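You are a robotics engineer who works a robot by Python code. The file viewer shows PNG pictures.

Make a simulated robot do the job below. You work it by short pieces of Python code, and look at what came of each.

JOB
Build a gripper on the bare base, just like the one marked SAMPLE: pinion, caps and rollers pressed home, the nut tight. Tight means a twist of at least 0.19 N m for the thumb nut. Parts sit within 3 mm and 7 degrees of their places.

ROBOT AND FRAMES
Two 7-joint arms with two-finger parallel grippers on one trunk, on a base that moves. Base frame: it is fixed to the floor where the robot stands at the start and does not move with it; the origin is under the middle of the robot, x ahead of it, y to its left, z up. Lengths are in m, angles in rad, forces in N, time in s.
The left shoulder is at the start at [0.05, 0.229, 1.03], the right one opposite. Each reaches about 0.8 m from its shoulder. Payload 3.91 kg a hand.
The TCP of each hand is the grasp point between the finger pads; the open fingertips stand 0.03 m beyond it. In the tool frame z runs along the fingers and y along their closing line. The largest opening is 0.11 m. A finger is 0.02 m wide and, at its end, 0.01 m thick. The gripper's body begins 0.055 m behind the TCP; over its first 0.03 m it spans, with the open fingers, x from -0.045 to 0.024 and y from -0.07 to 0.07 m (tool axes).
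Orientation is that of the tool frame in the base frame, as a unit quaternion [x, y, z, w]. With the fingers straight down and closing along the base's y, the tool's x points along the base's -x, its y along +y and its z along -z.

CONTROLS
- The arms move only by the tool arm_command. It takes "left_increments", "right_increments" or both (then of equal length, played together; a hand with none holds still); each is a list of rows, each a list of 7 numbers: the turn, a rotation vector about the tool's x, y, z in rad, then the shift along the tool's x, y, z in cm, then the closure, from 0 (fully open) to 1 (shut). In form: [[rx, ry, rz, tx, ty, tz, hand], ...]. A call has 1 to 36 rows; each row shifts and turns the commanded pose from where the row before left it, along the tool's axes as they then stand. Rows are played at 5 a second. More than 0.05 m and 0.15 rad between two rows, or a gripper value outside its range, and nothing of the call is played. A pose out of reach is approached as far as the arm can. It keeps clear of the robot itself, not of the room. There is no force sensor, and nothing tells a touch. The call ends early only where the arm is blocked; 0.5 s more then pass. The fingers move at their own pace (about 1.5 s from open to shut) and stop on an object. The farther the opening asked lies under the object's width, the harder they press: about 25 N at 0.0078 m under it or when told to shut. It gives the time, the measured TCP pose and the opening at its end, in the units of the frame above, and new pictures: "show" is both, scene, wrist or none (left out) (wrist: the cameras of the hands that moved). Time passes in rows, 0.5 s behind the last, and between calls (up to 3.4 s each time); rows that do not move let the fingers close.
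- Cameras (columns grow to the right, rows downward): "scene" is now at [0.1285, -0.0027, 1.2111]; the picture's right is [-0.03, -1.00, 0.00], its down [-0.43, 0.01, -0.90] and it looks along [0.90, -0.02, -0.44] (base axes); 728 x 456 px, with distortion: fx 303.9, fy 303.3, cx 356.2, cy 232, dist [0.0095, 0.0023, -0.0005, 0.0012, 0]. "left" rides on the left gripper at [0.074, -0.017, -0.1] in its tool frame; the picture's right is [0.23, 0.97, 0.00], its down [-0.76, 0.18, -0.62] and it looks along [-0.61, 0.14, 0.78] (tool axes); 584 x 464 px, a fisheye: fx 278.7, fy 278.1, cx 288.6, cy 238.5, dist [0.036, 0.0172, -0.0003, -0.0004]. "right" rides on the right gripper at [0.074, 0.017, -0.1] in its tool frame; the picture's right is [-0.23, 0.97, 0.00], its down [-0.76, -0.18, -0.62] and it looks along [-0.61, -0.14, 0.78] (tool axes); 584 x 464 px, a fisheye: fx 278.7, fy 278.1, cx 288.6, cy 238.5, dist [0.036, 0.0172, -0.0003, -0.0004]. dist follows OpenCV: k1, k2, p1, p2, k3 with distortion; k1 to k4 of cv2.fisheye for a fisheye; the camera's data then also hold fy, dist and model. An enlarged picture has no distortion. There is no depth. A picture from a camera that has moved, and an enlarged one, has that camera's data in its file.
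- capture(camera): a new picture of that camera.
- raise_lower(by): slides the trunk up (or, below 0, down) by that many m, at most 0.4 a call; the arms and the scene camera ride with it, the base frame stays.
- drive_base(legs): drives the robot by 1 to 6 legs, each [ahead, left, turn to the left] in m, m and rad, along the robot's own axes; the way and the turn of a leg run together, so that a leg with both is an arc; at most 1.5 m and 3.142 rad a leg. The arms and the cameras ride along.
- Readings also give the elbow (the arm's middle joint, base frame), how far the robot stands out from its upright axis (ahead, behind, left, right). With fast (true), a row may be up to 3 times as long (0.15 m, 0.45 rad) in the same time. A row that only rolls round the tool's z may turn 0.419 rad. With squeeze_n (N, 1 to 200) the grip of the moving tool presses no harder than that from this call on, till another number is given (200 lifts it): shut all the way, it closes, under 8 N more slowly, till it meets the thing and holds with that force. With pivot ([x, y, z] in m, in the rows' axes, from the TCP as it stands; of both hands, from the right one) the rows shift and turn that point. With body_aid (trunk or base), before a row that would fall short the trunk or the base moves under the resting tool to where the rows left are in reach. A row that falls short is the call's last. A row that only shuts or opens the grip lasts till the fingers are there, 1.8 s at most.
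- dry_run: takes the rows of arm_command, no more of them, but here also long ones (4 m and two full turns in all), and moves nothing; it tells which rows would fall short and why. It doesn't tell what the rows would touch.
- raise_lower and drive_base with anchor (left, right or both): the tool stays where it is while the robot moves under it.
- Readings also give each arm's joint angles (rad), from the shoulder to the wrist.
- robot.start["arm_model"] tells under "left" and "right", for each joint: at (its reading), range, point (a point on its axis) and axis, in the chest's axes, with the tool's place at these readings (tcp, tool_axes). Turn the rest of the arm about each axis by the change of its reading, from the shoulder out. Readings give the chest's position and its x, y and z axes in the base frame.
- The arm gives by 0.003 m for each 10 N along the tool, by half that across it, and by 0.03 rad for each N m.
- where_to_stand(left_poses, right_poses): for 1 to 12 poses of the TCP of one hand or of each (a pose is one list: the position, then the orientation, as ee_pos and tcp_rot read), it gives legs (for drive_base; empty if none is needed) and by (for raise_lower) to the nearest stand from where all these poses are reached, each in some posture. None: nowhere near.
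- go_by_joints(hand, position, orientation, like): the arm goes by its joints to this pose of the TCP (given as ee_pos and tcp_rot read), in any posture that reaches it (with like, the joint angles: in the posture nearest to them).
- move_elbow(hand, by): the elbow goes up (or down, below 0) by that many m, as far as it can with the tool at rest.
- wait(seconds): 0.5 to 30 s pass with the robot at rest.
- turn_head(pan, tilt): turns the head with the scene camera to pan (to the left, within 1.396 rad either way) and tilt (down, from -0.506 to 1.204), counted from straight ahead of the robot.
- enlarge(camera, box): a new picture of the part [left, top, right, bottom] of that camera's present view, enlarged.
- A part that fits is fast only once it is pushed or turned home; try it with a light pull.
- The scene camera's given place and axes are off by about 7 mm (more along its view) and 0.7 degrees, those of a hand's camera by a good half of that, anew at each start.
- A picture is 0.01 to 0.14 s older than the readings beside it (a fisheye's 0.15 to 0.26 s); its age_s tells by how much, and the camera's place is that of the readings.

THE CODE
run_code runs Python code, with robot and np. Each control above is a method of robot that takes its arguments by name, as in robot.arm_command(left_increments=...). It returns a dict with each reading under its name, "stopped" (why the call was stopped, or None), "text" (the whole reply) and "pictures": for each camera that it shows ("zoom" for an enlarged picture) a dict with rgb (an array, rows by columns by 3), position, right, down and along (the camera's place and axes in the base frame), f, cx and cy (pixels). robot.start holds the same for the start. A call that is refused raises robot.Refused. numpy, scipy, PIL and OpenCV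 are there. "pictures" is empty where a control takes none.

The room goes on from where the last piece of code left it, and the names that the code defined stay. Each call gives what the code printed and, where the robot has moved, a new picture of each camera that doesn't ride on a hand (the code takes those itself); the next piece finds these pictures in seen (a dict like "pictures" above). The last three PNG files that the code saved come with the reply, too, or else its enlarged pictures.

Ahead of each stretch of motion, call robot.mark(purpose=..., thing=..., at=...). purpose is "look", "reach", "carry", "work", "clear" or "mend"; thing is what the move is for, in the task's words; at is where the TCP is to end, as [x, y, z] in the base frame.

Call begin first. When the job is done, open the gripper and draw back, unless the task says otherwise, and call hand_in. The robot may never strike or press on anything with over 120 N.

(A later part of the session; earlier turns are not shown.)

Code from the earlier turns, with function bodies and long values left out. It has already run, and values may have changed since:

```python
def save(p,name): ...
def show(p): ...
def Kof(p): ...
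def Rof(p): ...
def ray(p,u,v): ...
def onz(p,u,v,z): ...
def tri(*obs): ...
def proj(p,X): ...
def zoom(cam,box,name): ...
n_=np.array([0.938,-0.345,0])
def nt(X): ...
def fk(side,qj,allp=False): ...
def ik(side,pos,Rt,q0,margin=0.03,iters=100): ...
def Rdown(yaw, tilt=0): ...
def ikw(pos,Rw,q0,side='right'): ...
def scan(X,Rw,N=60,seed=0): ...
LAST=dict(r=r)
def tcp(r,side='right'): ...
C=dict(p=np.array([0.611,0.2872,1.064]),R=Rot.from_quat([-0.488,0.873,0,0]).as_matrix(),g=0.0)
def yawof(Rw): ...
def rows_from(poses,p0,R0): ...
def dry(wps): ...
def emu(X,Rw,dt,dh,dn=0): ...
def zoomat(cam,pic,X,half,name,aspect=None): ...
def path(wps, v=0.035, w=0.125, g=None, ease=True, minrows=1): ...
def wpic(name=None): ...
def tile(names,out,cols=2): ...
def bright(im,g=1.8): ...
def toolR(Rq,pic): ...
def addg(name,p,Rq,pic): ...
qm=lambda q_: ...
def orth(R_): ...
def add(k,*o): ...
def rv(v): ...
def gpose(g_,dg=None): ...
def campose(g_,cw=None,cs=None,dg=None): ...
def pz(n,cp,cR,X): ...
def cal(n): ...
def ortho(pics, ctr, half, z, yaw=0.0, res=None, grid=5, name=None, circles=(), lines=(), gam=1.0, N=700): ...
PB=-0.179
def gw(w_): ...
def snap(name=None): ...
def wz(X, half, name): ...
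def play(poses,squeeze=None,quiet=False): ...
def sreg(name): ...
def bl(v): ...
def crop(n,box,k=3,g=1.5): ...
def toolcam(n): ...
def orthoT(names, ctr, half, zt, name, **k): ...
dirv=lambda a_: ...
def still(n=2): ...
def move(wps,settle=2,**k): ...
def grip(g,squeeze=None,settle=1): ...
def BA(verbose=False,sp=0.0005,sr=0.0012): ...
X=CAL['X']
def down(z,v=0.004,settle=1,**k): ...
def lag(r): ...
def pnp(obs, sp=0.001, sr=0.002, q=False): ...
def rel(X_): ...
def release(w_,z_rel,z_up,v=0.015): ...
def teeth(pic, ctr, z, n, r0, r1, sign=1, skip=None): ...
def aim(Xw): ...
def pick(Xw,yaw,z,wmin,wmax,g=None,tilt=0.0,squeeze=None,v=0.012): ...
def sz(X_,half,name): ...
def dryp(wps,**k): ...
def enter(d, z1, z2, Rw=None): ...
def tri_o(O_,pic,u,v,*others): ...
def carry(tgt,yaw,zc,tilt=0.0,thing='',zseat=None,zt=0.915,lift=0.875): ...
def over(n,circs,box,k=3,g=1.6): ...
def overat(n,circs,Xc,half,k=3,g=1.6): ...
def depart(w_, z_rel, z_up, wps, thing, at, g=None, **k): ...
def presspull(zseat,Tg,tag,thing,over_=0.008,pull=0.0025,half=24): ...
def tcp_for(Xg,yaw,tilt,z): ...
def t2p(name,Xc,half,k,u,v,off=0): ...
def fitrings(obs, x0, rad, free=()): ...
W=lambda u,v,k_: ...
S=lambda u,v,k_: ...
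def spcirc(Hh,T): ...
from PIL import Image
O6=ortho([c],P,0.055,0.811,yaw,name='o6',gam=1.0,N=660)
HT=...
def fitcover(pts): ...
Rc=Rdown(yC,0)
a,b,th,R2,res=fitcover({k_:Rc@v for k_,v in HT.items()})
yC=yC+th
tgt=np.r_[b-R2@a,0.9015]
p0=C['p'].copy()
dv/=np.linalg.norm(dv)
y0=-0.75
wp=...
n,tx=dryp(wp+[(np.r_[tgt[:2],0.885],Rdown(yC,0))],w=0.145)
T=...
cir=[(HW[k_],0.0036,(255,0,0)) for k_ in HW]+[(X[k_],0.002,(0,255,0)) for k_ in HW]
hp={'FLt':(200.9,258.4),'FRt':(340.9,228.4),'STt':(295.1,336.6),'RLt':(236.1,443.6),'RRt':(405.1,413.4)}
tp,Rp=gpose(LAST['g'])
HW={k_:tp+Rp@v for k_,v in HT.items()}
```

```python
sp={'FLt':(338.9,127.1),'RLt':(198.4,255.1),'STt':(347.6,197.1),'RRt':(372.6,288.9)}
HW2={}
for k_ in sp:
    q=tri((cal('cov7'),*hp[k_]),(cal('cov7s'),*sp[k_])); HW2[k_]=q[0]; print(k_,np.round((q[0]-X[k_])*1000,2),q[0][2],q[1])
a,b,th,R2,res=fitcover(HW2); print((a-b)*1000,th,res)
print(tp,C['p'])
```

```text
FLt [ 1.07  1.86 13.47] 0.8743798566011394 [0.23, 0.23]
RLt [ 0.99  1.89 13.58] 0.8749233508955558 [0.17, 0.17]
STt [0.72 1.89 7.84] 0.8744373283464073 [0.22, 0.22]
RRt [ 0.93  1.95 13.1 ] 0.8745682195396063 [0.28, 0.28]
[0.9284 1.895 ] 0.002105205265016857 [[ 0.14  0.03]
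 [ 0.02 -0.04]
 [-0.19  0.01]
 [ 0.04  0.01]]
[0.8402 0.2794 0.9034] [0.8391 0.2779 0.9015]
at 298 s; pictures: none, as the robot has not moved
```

```python
HT2={k_:Rp.T@(HW2[k_]-tp) for k_ in HW2}
yC+=0.002; Rc=Rdown(yC,0); xy=C['p'][:2]-np.array([0.0009,0.0018])
r=play([(np.r_[xy,z],Rc,1.0) for z in (0.9,0.898,0.8975,0.8975)])
snap('w_cv5'); c=wz(T,100,'cov8'); cs=sz(T,26,'cov8s')
pr={k_:proj(cal('cov8'),X[k_]).ravel() for k_ in HT}; print(pr)
tile([crop('cov8',(int(pr[k_][0])-40,int(pr[k_][1])-30,int(pr[k_][0])+40,int(pr[k_][1])+50),5,1.3) for k_ in ['FLt','FRt','STt','RLt','RRt']],'t1.png',3)
```

```text
t 299.2 tcp [0.8392 0.2768 0.8989] meas-cmd mm [1.  0.7 1.4] rot mrad [ 4.2  1.6 -5.5] width 0.057 elbow [0.8125, -0.0171, 1.0263] q [1.34, 0.714, -1.173, 1.443, -1.78, 1.782, 1.726] chest [0.303, 0.0279, 1.0775]
{'RRt': array([401.3426, 377.9323]), 'RLt': array([238.4481, 406.6482]), 'STt': array([294.064 , 313.5665]), 'FRt': array([337.7741, 197.5927]), 'FLt': array([204.7251, 225.956 ])}
at 299 s; pictures: scene, cov8.png, cov8s.png, t1.png
```

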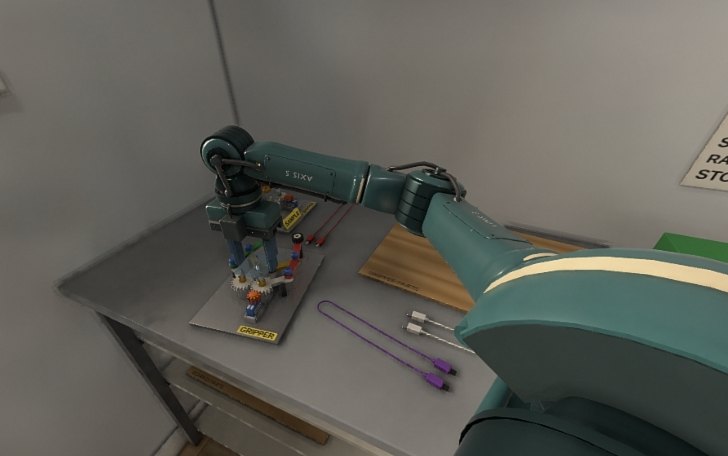

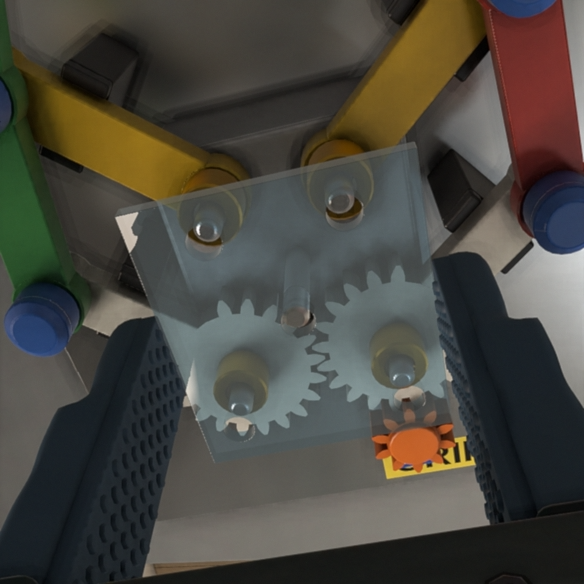

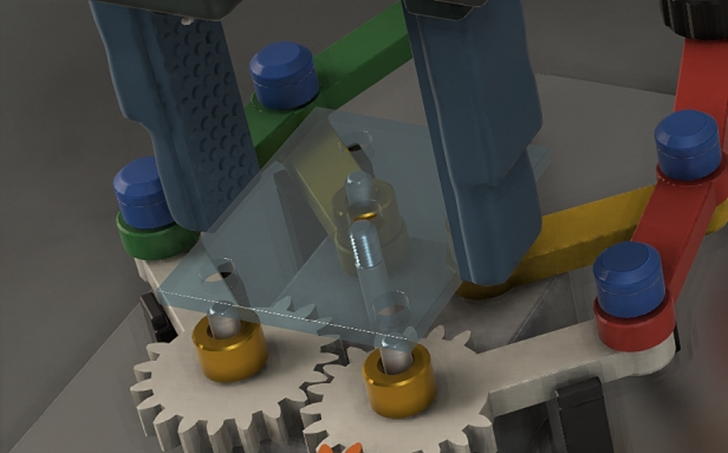

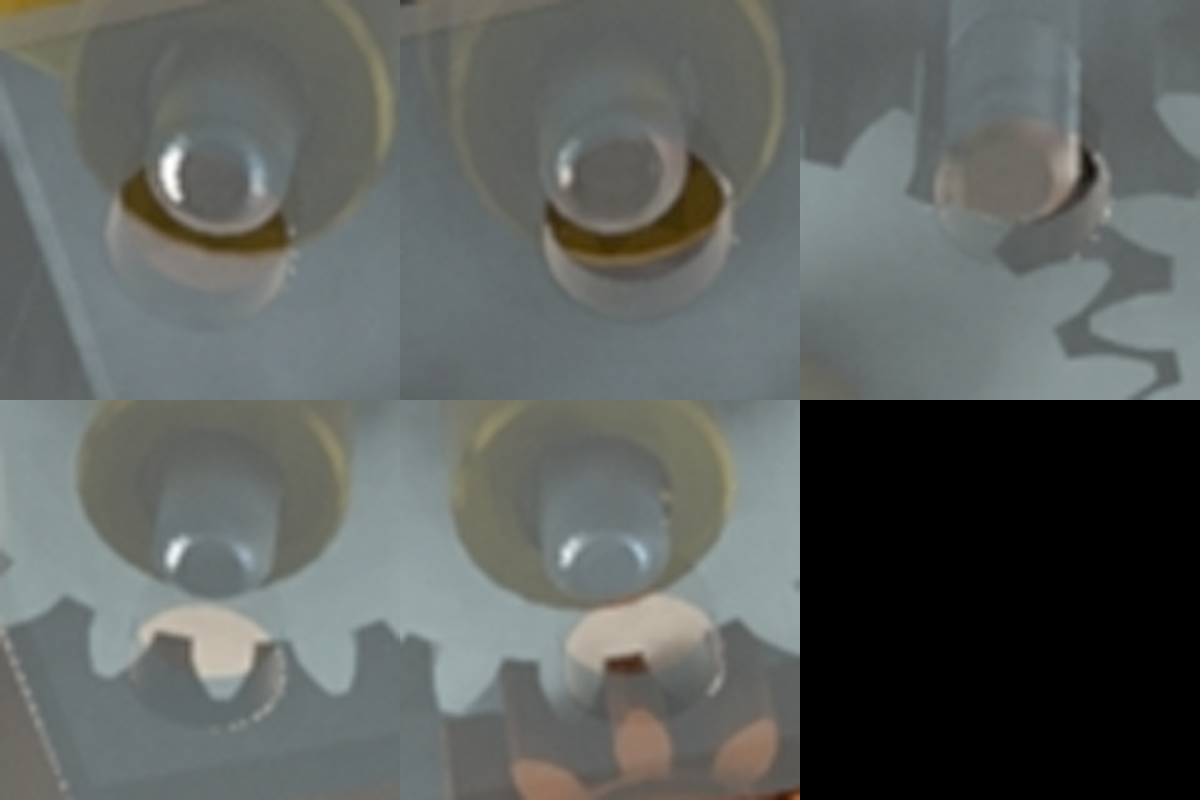

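```python
tl={'FLt':(214,178),'FRt':(211,174),'STt':(210,175),'RLt':(211,167),'RRt':(205,165)}
obs=[('cov8',k_,int(pr[k_][0])-40+(u+0.5)/5-0.5,int(pr[k_][1])-30+(v+0.5)/5-0.5) for k_,(u,v) in tl.items()]
pnp(obs,0.0015)
tp,Rp=gpose(LAST['g']); HW3={k_:tp+Rp@v for k_,v in HT2.items()}
for k_ in HW3: print(k_,np.round((HW3[k_]-X[k_])*1000,2))
a,b,th,R2,res=fitcover(HW3); print((a-b)*1000,th)
```

```text
pnp w_cv5 [ 1.  -0.2  0.3 -0.2  0.2 -0.3] res [ 0.1 -0.4 -0.   0.3 -0.3 -0.8 -0.   0.   0.3  0.9]
FLt [ 0.93 -0.87  9.21]
RLt [ 0.82 -0.91  9.43]
STt [ 0.59 -0.88  3.67]
RRt [ 0.82 -0.86  9.06]
[ 0.7905 -0.8786] 0.0006335714452652843
at 299 s; pictures: none, as the robot has not moved
```

```python
xy=C['p'][:2]-np.array([0.0006,-0.0007])
r=play([(np.r_[xy,z],Rc,1.0) for z in (0.897,0.895,0.893,0.891,0.889,0.888,0.888)]); ok=lag(r)<0.0028; print(ok)
if ok:
    r=down(0.8845,v=0.002)
snap('w_cv6'); c=wz(T,100,'cov9'); cs=sz(T,26,'cov9s')
```

```text
t 300.8 tcp [0.8388 0.2767 0.8892] meas-cmd mm [ 1.2 -0.1  1.2] rot mrad [ 8.  -0.7 -3.5] width 0.057 elbow [0.8114, -0.0198, 1.0215] q [1.323, 0.716, -1.18, 1.447, -1.789, 1.763, 1.726] chest [0.303, 0.0279, 1.0775]
True
t 301.4 tcp [0.8392 0.2775 0.8882] meas-cmd mm [1.6 0.7 3.7] rot mrad [-0.2 -2.  -5.5] width 0.057 elbow [0.8124, -0.0181, 1.0256] q [1.323, 0.71, -1.183, 1.438, -1.792, 1.765, 1.724] chest [0.3028, 0.0277, 1.0776]
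at 301 s; pictures: scene, cov9.png, cov9s.png
```

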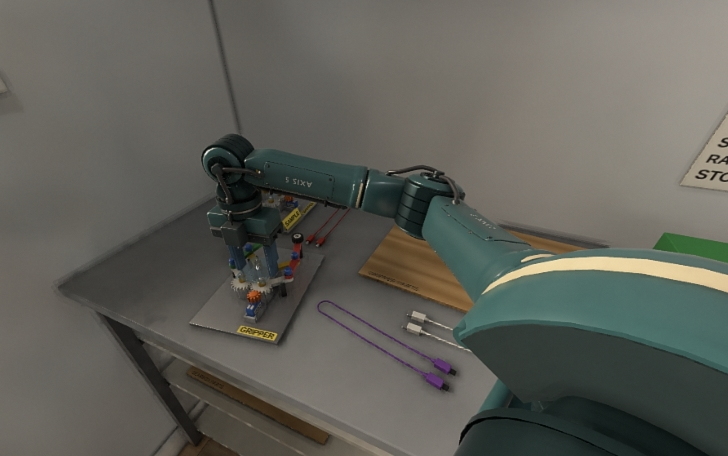

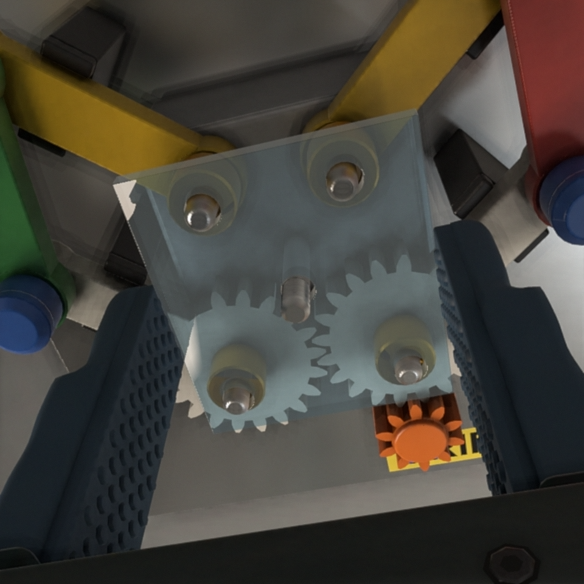

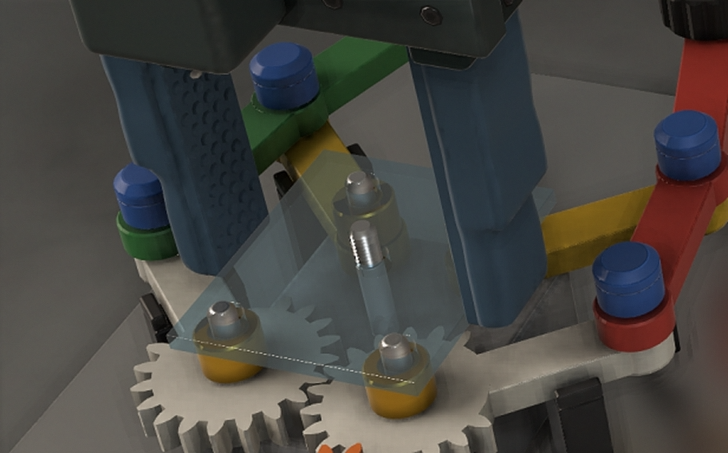

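```python
P=X['nut']; print(nt(P), np.arctan2(n_[1],n_[0])); yaw=-0.35; hov=np.r_[P[:2],0.868]
p0=C['p'].copy()
wp=[(np.r_[0.865,0.235,0.918],Rdown(yC+0.35,0)),(np.r_[0.955,0.07,0.912],Rdown(-1.75,0)),(np.r_[1.035,-0.085,0.895],Rdown(yaw-0.15,0)),(np.r_[(P-0.012*np.r_[n_[:2],0])[:2],0.878],Rdown(yaw,0)),(hov,Rdown(yaw,0))]
n,tx=dryp([(np.r_[p0[:2],0.91],C['R'])]+wp+[(np.r_[P[:2],0.843],Rdown(yaw,0))],w=0.145); print(n,tx[:400])
if 'every row' in tx:
    robot.mark(purpose='clear',thing='clear cover',at=[float(p0[0]),float(p0[1]),0.91])
    g_=gw(0.067); q=np.r_[p0[:2],0.8872]
    play([(q,C['R'],1.0),(q,C['R'],g_),(q,C['R'],g_),(q+[0,0,0.007],C['R'],g_),(q+[0,0,0.018],C['R'],g_)],quiet=True)
    robot.mark(purpose='reach',thing='thumb nut',at=[float(x) for x in hov])
    r=move([(np.r_[p0[:2],0.912],C['R'])]+wp,g=gw(0.042),w=0.145); print(r['stopped'])
    snap('w_n1'); sz(X['STt'],30,'b1'); c=wz(P,70,'n1'); cs=sz(P,20,'n1s')
```

```text
[1.0749 0.2427 0.8202] -0.35244682905255353
25 every row is in reach
t 308.4 tcp [ 1.093  -0.145   0.8685] meas-cmd mm [-0.2 -1.6  0.5] rot mrad [ 2.7  3.6 -1.7] width 0.0417 elbow [0.7987, -0.1984, 1.0581] q [1.269, 1.316, -1.18, 0.705, -1.693, 1.58, -2.541] chest [0.3043, 0.028, 1.0796]
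None
at 308 s; pictures: scene, b1.png, n1.png, n1s.png
```

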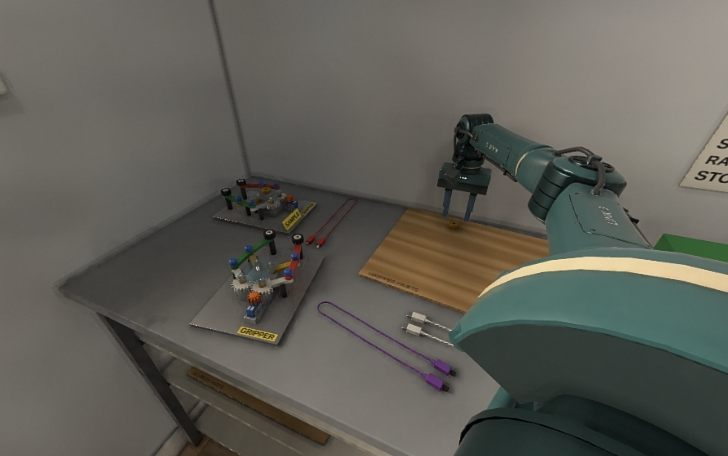

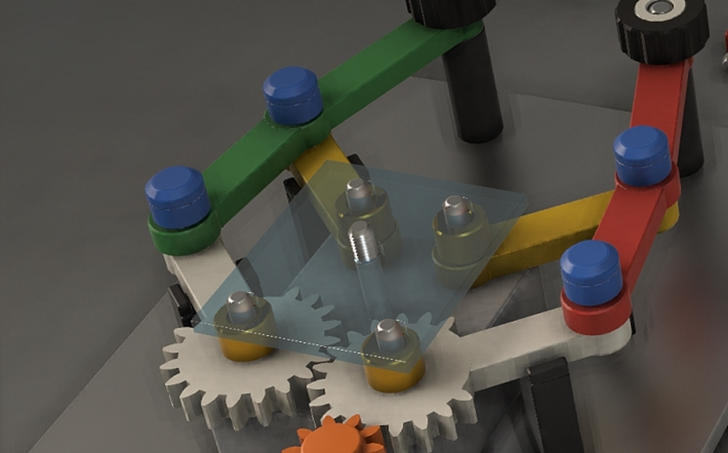

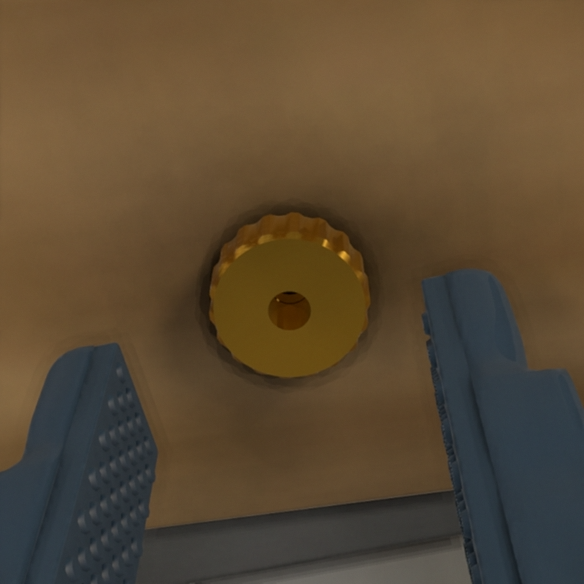

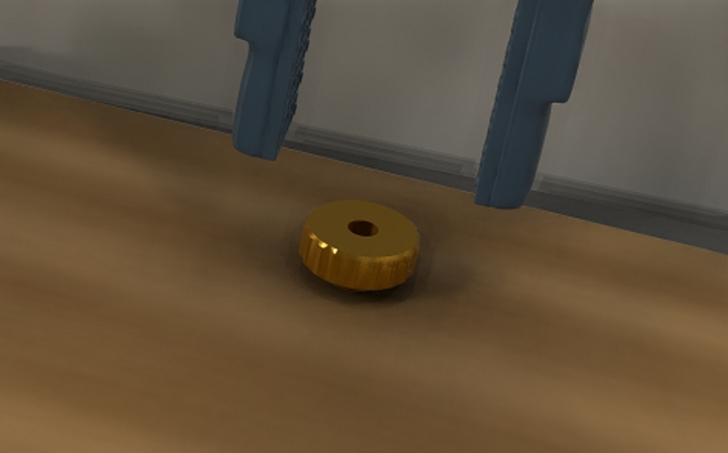

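```python
c=cal('n1'); cs=cal('n1s'); q=tri((c,289.7,311),(cs,363,228.3)); print(q); Pn=q[0]
for a_,b_ in [((208,305),(371,305)),((268.5,311),(311,311))]: print(np.linalg.norm(onz(c,*a_,Pn[2])-onz(c,*b_,Pn[2])))
dn=np.array(cs['position'])[:2]-Pn[:2]; dn/=np.linalg.norm(dn)
for z in [0.8205,0.816,0.814,0.812,0.81,0.808]: print(z,proj(cs,np.r_[Pn[:2]+0.0125*dn,z]),proj(cs,np.r_[Pn[:2]+0.007*dn,z]))
print(gpose(LAST['g'])[0])
tile([crop('n1s',(285,185,435,315),5,1.6)],'t1.png',1)
r=robot.enlarge(camera='scene',box=[205,160,325,240]); Image.fromarray(r['pictures']['zoom']['rgb']).save('t2.png')
```

```text
(array([ 1.0935, -0.1439,  0.8198]), [0.23, 0.23])
0.025645083136135494
0.006712407123389847
0.8205 [[358.5186 253.9259]] [[361.2215 241.4116]]
0.816 [[354.9197 270.589 ]] [[357.6332 258.0255]]
0.814 [[353.3278 277.9597]] [[356.0459 265.3746]]
0.812 [[351.7405 285.3088]] [[354.4633 272.7023]]
0.81 [[350.1578 292.6365]] [[352.8852 280.0088]]
0.808 [[348.5798 299.9429]] [[351.3117 287.2941]]
[ 1.093  -0.145   0.8685]
at 308 s; pictures: t1.png, t2.png
```

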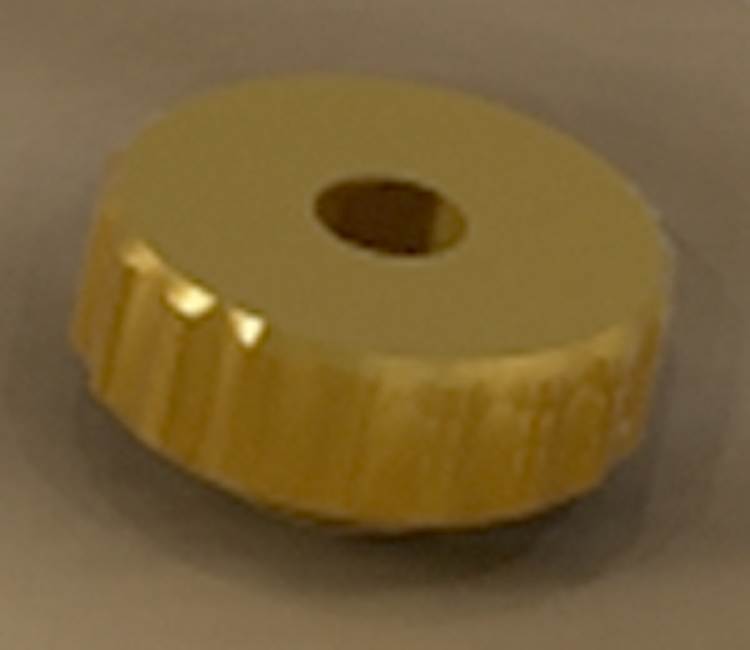

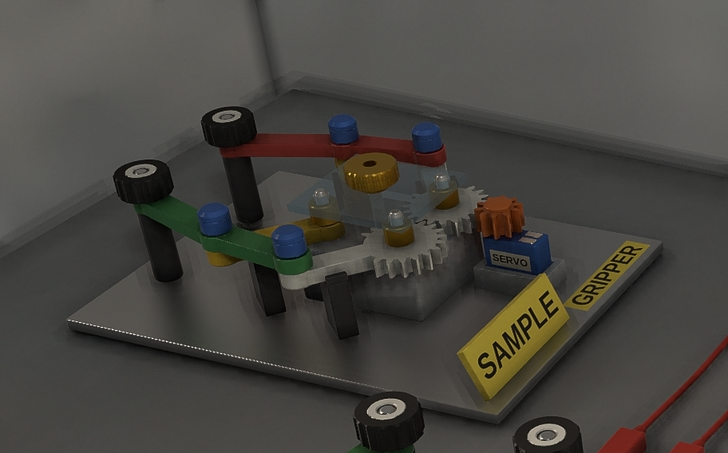

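```python
ok=pick(Pn,yaw,0.8433,0.021,0.028)
if ok:
    snap('w_n2'); c=wz(Pn,60,'n2'); cs=sz(Pn,20,'n2s'); T=X['STt']; yN=1.25
    p0=C['p'].copy(); tgt=np.r_[T[:2],0.9062]; dv=np.r_[tgt[:2]-p0[:2],0]; dv/=np.linalg.norm(dv)
    wp=[(np.r_[p0[:2],0.866],C['R']),(np.r_[(p0+0.06*dv)[:2],0.90],Rdown(yaw+0.12,0)),(np.r_[(0.5*(p0+tgt))[:2],0.918],Rdown(0.42,0)),(np.r_[(tgt-0.04*dv)[:2],0.922],Rdown(yN-0.12,0)),(np.r_[tgt[:2],0.916],Rdown(yN,0)),(tgt,Rdown(yN,0))]
    n,tx=dryp(wp+[(np.r_[tgt[:2],0.893],Rdown(yN,0))],w=0.145); print(n,tx[:500])
    if 'every row' in tx:
        robot.mark(purpose='carry',thing='thumb nut onto the stud',at=[float(T[0]),float(T[1]),0.896])
        r=move(wp,w=0.145); print(r['stopped'])
        snap('w_n3'); c=wz(T,90,'n3'); cs=sz(T,24,'n3s')
```

```text
t 309.6 tcp [ 1.0938 -0.1432  0.8447] meas-cmd mm [ 0.1 -0.9  1.4] rot mrad [ 2.3  1.6 -1.7] width 0.0417 elbow [0.7998, -0.1971, 1.0504] q [1.208, 1.304, -1.187, 0.695, -1.655, 1.522, -2.541] chest [0.3043, 0.0281, 1.0796]
t 310.6 tcp [ 1.0938 -0.1433  0.8446] meas-cmd mm [ 0.1 -1.   1.3] rot mrad [ 2.3  1.6 -1.7] width 0.0244 elbow [0.7998, -0.1971, 1.0504] q [1.208, 1.304, -1.187, 0.695, -1.655, 1.52, -2.541] chest [0.3043, 0.0281, 1.0796]
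17 every row is in reach
t 314.5 tcp [0.842  0.2792 0.9079] meas-cmd mm [0.2 1.7 1.7] rot mrad [ 1.2 -1.6 -3. ] width 0.0244 elbow [0.8142, -0.0154, 1.0425] q [1.4, 0.714, -1.239, 1.419, -1.737, 1.765, -2.848] chest [0.3045, 0.0266, 1.0782]
None
at 315 s; pictures: scene, n2s.png, n3.png, n3s.png
```

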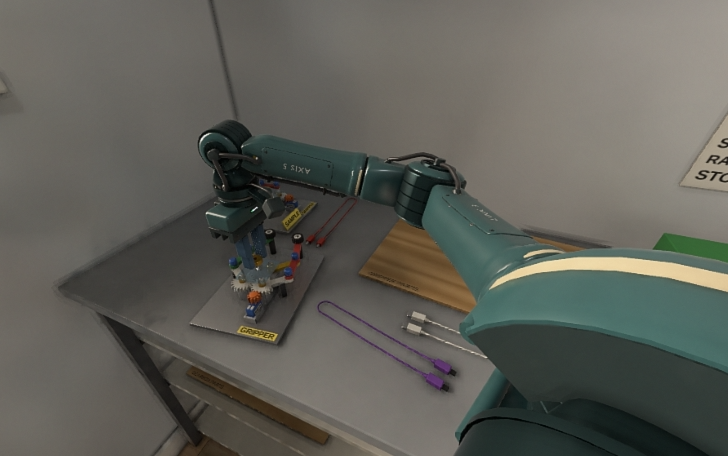

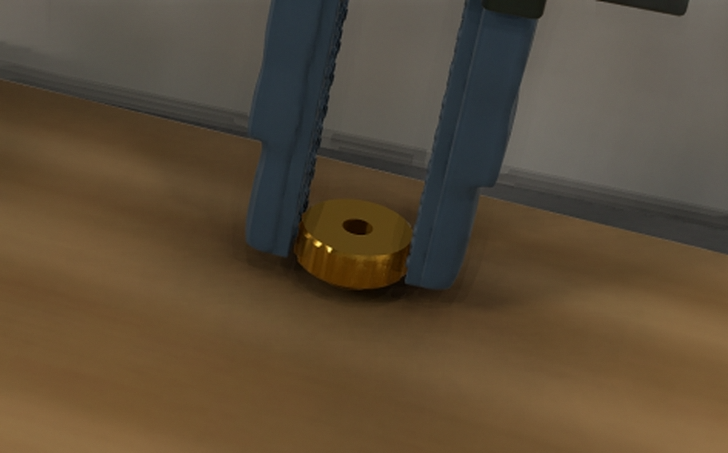

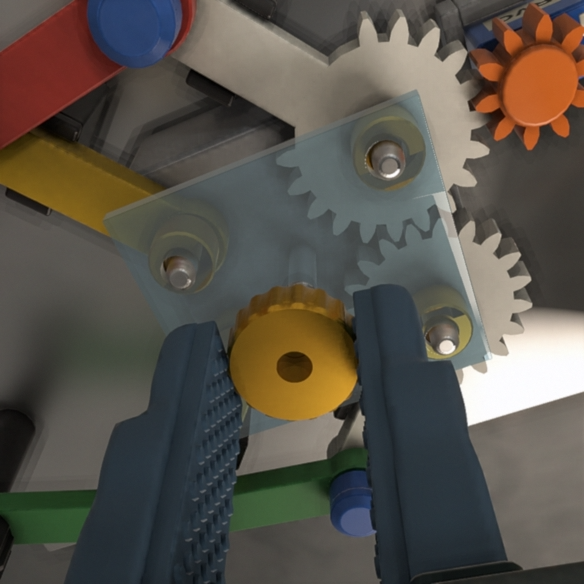

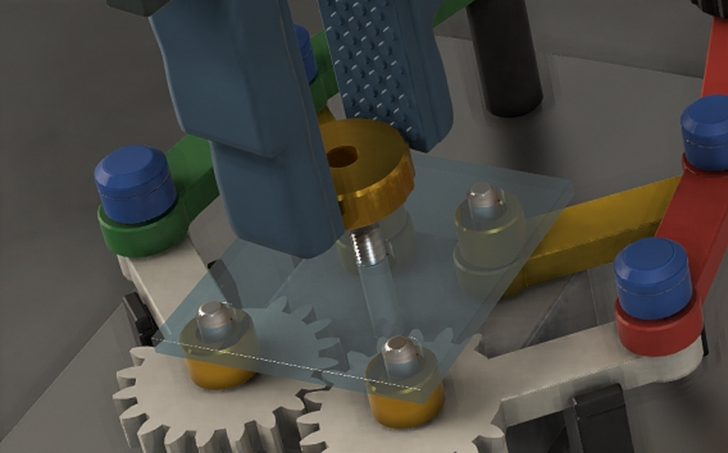

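```python
def ctile(name,pts,k=6,h=25,g=1.3):
    return [crop(name,(int(u)-h,int(v)-h,int(u)+h,int(v)+h),k,g) for u,v in pts]
pw=[(179,277),(389,164),(447,346),(295,367)]; ps_=[(210,308),(398,342),(482,189),(342,157)]
tile(ctile('n3',pw)+ctile('n3s',ps_),'t1.png',4)
```

```text
at 315 s; pictures: t1.png
```

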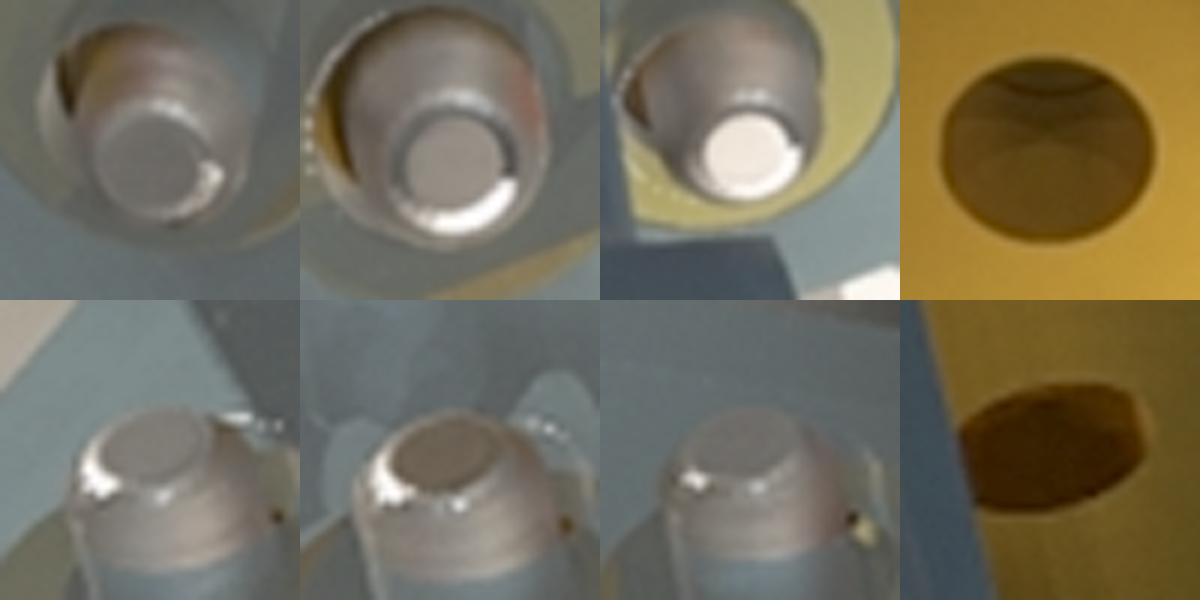

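```python
def cp(p,u,v,k=6,h=25): return int(p[0])-h+(u+0.5)/k-0.5,int(p[1])-h+(v+0.5)/k-0.5
pnp([('n3','FRt',*cp(pw[0],150,162)),('n3','RRt',*cp(pw[1],154,162)),('n3','RLt',*cp(pw[2],146,154))],0.0015)
pnp([('n3s','RLt',*cp(ps_[0],150,148)),('n3s','RRt',*cp(ps_[1],146,151)),('n3s','FRt',*cp(ps_[2],147,146))],0.001)
q=tri((cal('n3'),*cp(pw[3],148,149)),(cal('n3s'),*cp(ps_[3],148,148))); print(q); Hn=q[0]; d=Hn-T; print(d*1000)
tp,Rp=gpose(LAST['g']); NT=Rp.T@(Hn-tp); print(tp,NT*1000)
cir=[(Hn,0.00335,(255,0,0)),(Hn,0.0125,(255,0,0)),(Hn-[0,0,0.009],0.0128,(0,255,0)),(T,0.003,(0,0,255)),(np.r_[T[:2],0.8585],0.003,(0,0,255)),(np.r_[T[:2],0.8375],0.003,(0,0,255))]
tile([overat('n3',cir,T+[0,0,0.003],110,3),overat('n3s',cir,T+[0,0,0.003],110,3)],'t1.png')
```

```text
pnp w_n3 [ 1.4 -0.6 -0.8 -0.1  0.  -0.5] res [-0.1 -0.6  0.3  0.6 -0.4 -0.1]
pnp S_w_n3 [ 0.  -0.1 -0.3 -0.7  0.4  0.6] res [ 0.2 -0.  -0.   0.5 -0.1 -0.4]
(array([0.844 , 0.2797, 0.8813]), [0.36, 0.36])
[ 2.205   2.2249 14.6894]
[0.8434 0.2786 0.9071] [-1.2026 -0.1079 25.7653]
at 315 s; pictures: t1.png
```

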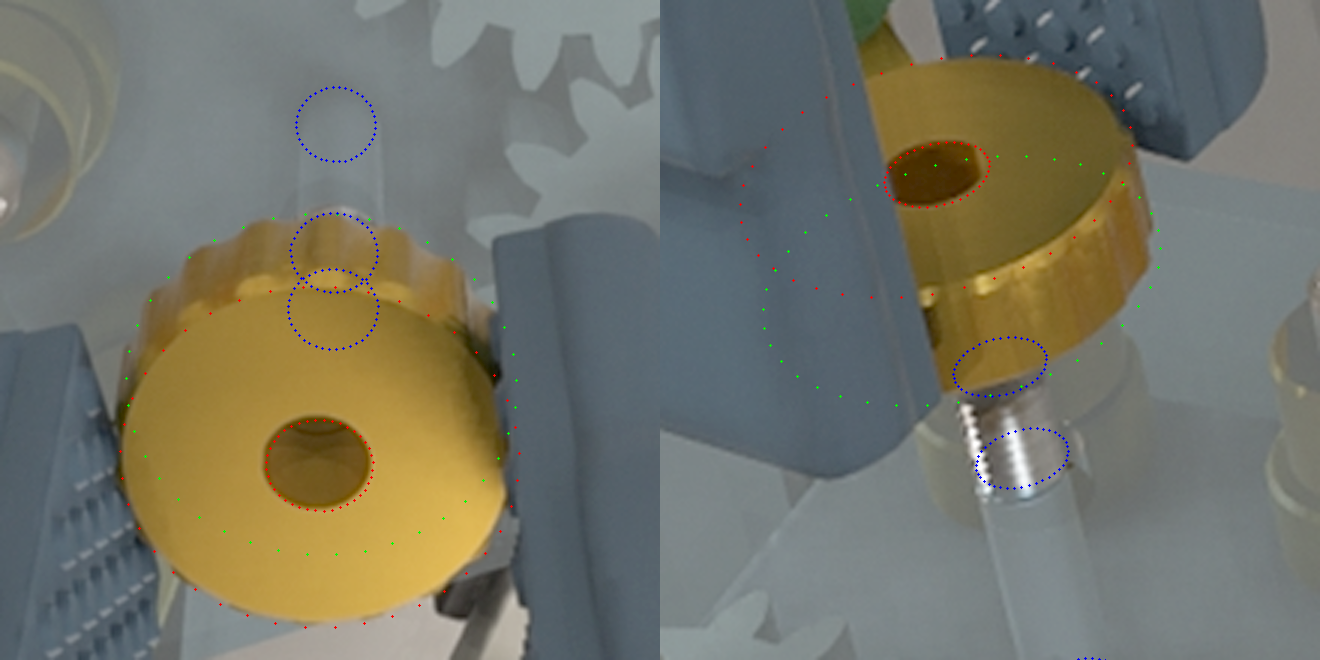

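```python
Ts=T+np.array([-0.0003,0.0001,0]); Rn=C['R'].copy()
xy=C['p'][:2]-np.array([0.0023,0.0016])
r=play([(np.r_[xy,z],Rn,1.0) for z in (0.9055,0.9045,0.9045,0.9045)])
snap('w_n4'); c=wz(T,90,'n4'); cs=sz(T,24,'n4s')
pw=[proj(c,X[k_]).ravel() for k_ in ['FRt','RRt','RLt']]; tp,Rp=gpose(LAST['g']); pw.append(proj(c,tp+Rp@NT).ravel())
ps_=[proj(cs,X[k_]).ravel() for k_ in ['RLt','RRt','FRt']]+[proj(cs,tp+Rp@NT).ravel()]
tile(ctile('n4',pw)+ctile('n4s',ps_),'t1.png',4)
```

```text
t 315.4 tcp [0.8422 0.2763 0.9062] meas-cmd mm [2.7 0.4 1.7] rot mrad [ 1.2 -1.6 -5.8] width 0.0244 elbow [0.8111, -0.0185, 1.04] q [1.395, 0.721, -1.239, 1.435, -1.735, 1.761, -2.838] chest [0.3046, 0.0265, 1.0782]
at 315 s; pictures: scene, n4.png, n4s.png, t1.png
```

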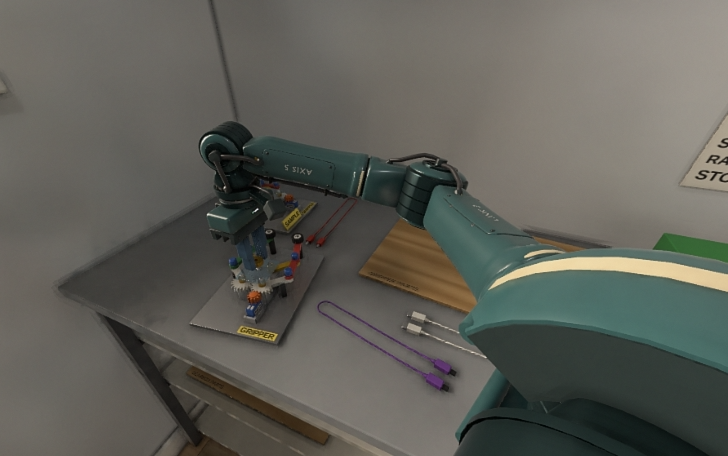

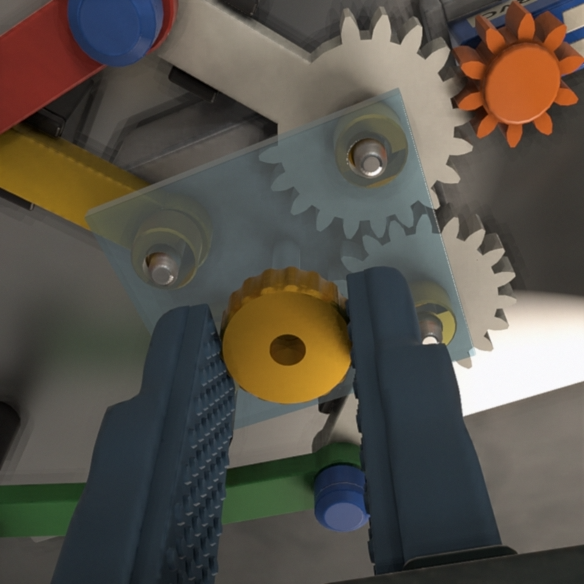

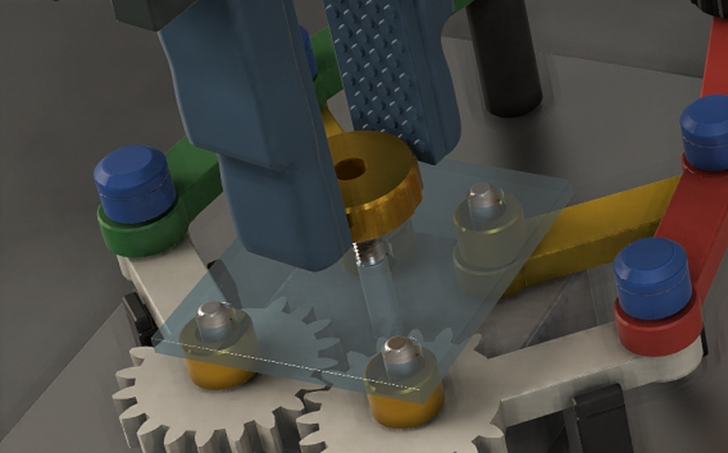

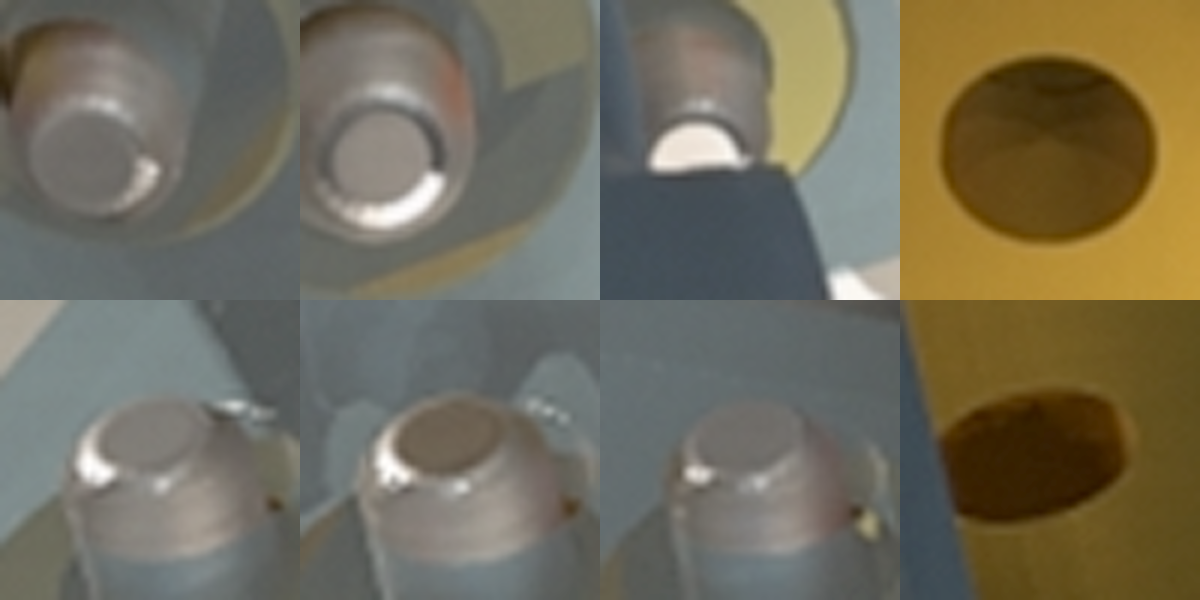

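```python
pnp([('n4','FRt',*cp(pw[0],84,160)),('n4','RRt',*cp(pw[1],80,158)),('n4','RLt',*cp(pw[2],95,165))],0.0015)
pnp([('n4s','RLt',*cp(ps_[0],146,136)),('n4s','RRt',*cp(ps_[1],148,138)),('n4s','FRt',*cp(ps_[2],152,139))],0.001)
q=tri((cal('n4'),*cp(pw[3],148,149)),(cal('n4s'),*cp(ps_[3],132,155))); print(q); Hn=q[0]; d=Hn-Ts; print(d*1000)
tp,Rp=gpose(LAST['g']); print(tp,Rp.T@(Hn-tp)*1000,(tp+Rp@NT-Ts)*1000,C['p'])
```

```text
pnp w_n4 [-1.9  1.3 -0.6 -0.   0.1  0. ] res [ 0.   0.1  0.3  0.3 -0.1 -0.5]
pnp S_w_n4 [ 0.1 -0.1 -0.3 -0.8  0.4  0.7] res [ 0.3  0.2  0.1 -0.1 -0.4 -0. ]
(array([0.8402, 0.2771, 0.8817]), [0.17, 0.17])
[-1.226  -0.4974 15.0966]
[0.8403 0.2776 0.9056] [ 0.5046 -0.0168 23.8577] [-0.5879  1.0909 13.1908] [0.8395 0.2759 0.9045]
at 315 s; pictures: none, as the robot has not moved
```

```python
snap('w_n5'); c=wz(T,90,'n5'); cs=sz(T,24,'n5s'); print(c.get('age_s'),cs.get('age_s'))
pw=[proj(c,X[k_]).ravel() for k_ in ['FRt','RRt','RLt']]; tp,Rp=gpose(LAST['g']); pw.append(proj(c,tp+Rp@NT).ravel()); print(tp)
ps_=[proj(cs,X[k_]).ravel() for k_ in ['RLt','RRt','FRt']]+[proj(cs,tp+Rp@NT).ravel()]
print(pw,ps_)
tile(ctile('n5',pw)+ctile('n5s',ps_),'t1.png',4)
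```

```text
0.222 0.043
[0.8422 0.2763 0.9062]
[array([172.3035, 274.4231]), array([383.2374, 163.6571]), array([439.5367, 341.4451]), array([288.4566, 350.9471])] [array([210.0235, 310.8243]), array([397.1944, 345.7711]), array([481.2861, 190.8935]), array([353.4424, 168.1369])]
at 315 s; pictures: n5.png, n5s.png, t1.png
```

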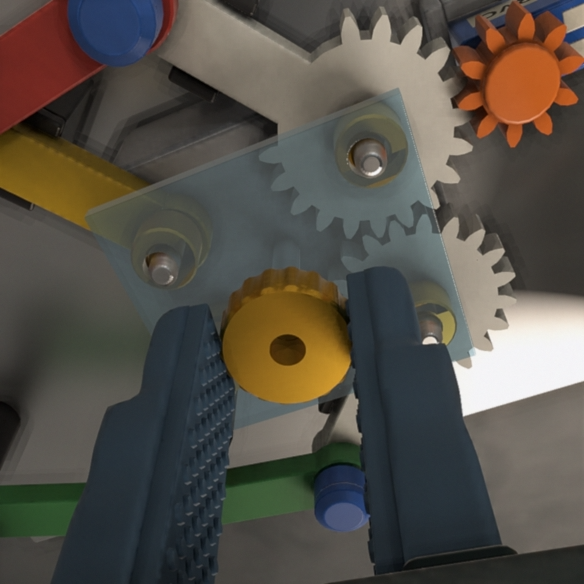

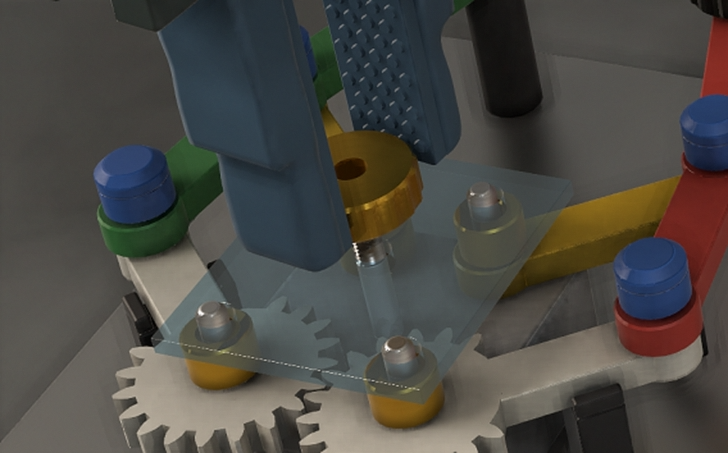

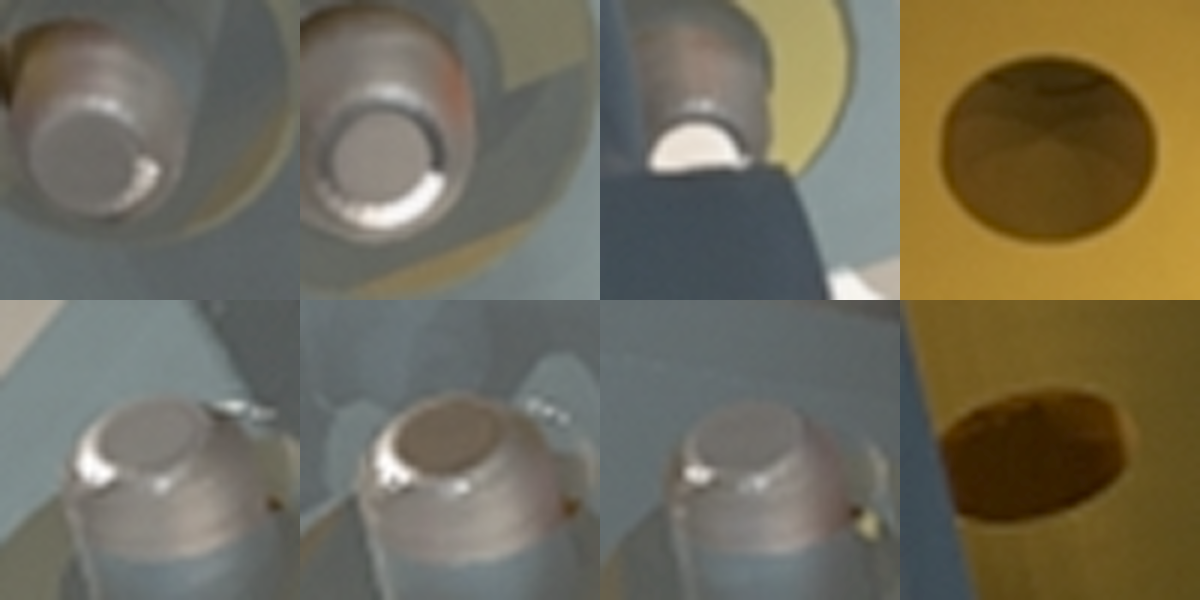

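```python
xy=C['p'][:2]+np.array([0.0004,0.0])
r=play([(np.r_[xy,z],Rn,1.0) for z in (0.903,0.9015,0.900,0.8985,0.8975,0.8975,0.8975)])
def nutlook(tag):
    global pw,ps_
    snap('w_'+tag); c=wz(T,90,tag); cs=sz(T,24,tag+'s')
nutlook('n6')
```

```text
t 316.9 tcp [0.842  0.2774 0.9   ] meas-cmd mm [2.1 1.5 2.5] rot mrad [ 3.5 -4.9 -7.4] width 0.0244 elbow [0.8135, -0.0195, 1.0399] q [1.386, 0.723, -1.243, 1.436, -1.744, 1.751, -2.838] chest [0.3046, 0.0265, 1.0782]
at 317 s; pictures: scene, n6.png, n6s.png
```

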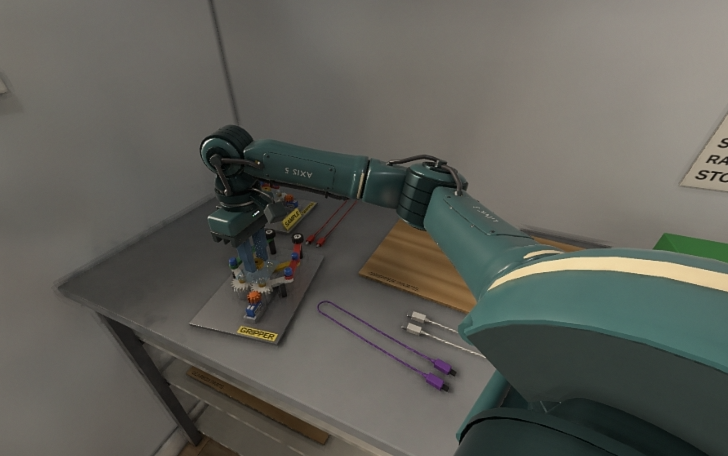

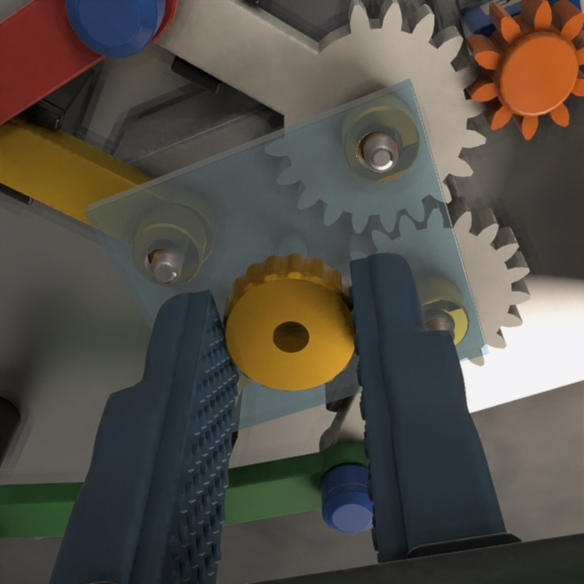

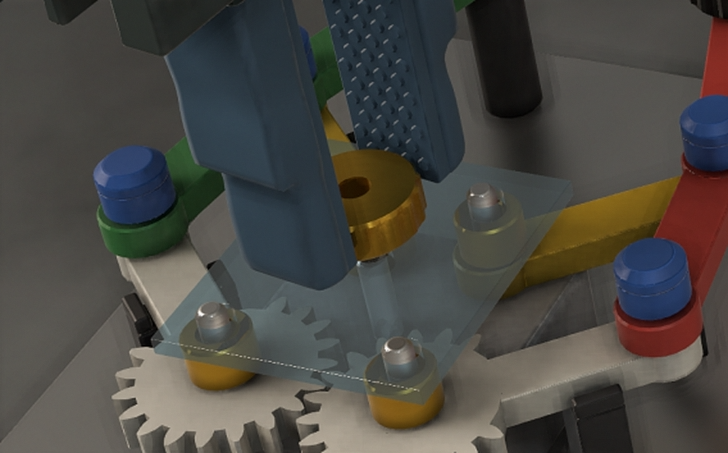

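```python
pw=[(165,268),(382,157),(440,335),(291,337)]; ps_=[(210,309),(398,343),(482,189),(354,187)]
tile(ctile('n6',pw)+ctile('n6s',ps_),'t1.png',4)
```

```text
at 317 s; pictures: t1.png
```

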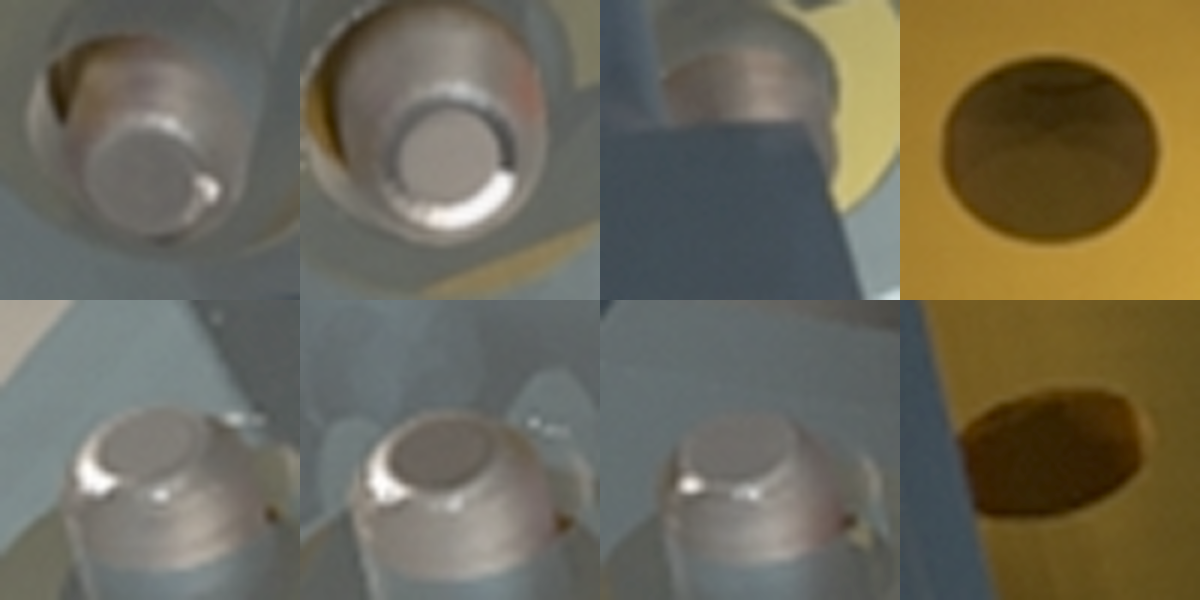

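```python
pnp([('n6','FRt',*cp(pw[0],140,180)),('n6','RRt',*cp(pw[1],148,154))],0.0015)
pnp([('n6s','RLt',*cp(ps_[0],146,145)),('n6s','RRt',*cp(ps_[1],144,153)),('n6s','FRt',*cp(ps_[2],138,148))],0.001)
q=tri((cal('n6'),*cp(pw[3],150,149)),(cal('n6s'),*cp(ps_[3],148,154))); print(q); Hn=q[0]; print((Hn-Ts)*1000)
tp,Rp=gpose(LAST['g']); print(tp,Rp.T@(Hn-tp)*1000,C['p'])
for z in [0.8745,0.8755,0.8765]: print(z,(onz(cal('n6'),*cp(pw[3],150,149),z)-Ts)*1000,(onz(cal('n6s'),*cp(ps_[3],148,154),z)-Ts)*1000)
```

```text
pnp w_n6 [-0.7  0.3 -0.2  0.   0.2 -0.3] res [-0.1 -0.5  0.2  0.4]
pnp S_w_n6 [ 0.  -0.1 -0.2 -0.6  0.5  0.4] res [-0.   0.3 -0.5 -0.1  0.6 -0.1]
(array([0.8412, 0.2775, 0.8761]), [0.03, 0.03])
[-0.2545 -0.0928  9.4597]
[0.8413 0.2777 0.8998] [ 0.3234  0.0649 23.7565] [0.8399 0.2759 0.8975]
0.8745 [0.2781 0.694  7.8992] [1.5413 0.8557 7.8992]
0.8755 [-0.0647  0.1694  8.8992] [0.3985 0.2688 8.8992]
0.8765 [-0.4075 -0.3552  9.8992] [-0.7443 -0.3181  9.8992]
at 317 s; pictures: none, as the robot has not moved
```

```python
robot.mark(purpose='work',thing='thumb nut (set on the thread and turn clockwise until tight)',at=[float(T[0]),float(T[1]),0.894])
xy=C['p'][:2]+np.array([0.0003,0.0003])
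r=play([(np.r_[xy,z],Rn,1.0) for z in (0.896,0.8948,0.8948)])
nutlook('n7')
```

```text
t 317.6 tcp [0.8421 0.2774 0.9   ] meas-cmd mm [1.9 1.2 5.2] rot mrad [ 3.5 -4.9 -4.6] width 0.0244 elbow [0.8112, -0.0183, 1.0376] q [1.386, 0.723, -1.243, 1.433, -1.742, 1.749, -2.841] chest [0.304, 0.0262, 1.0783]
at 318 s; pictures: scene, n7.png, n7s.png
```

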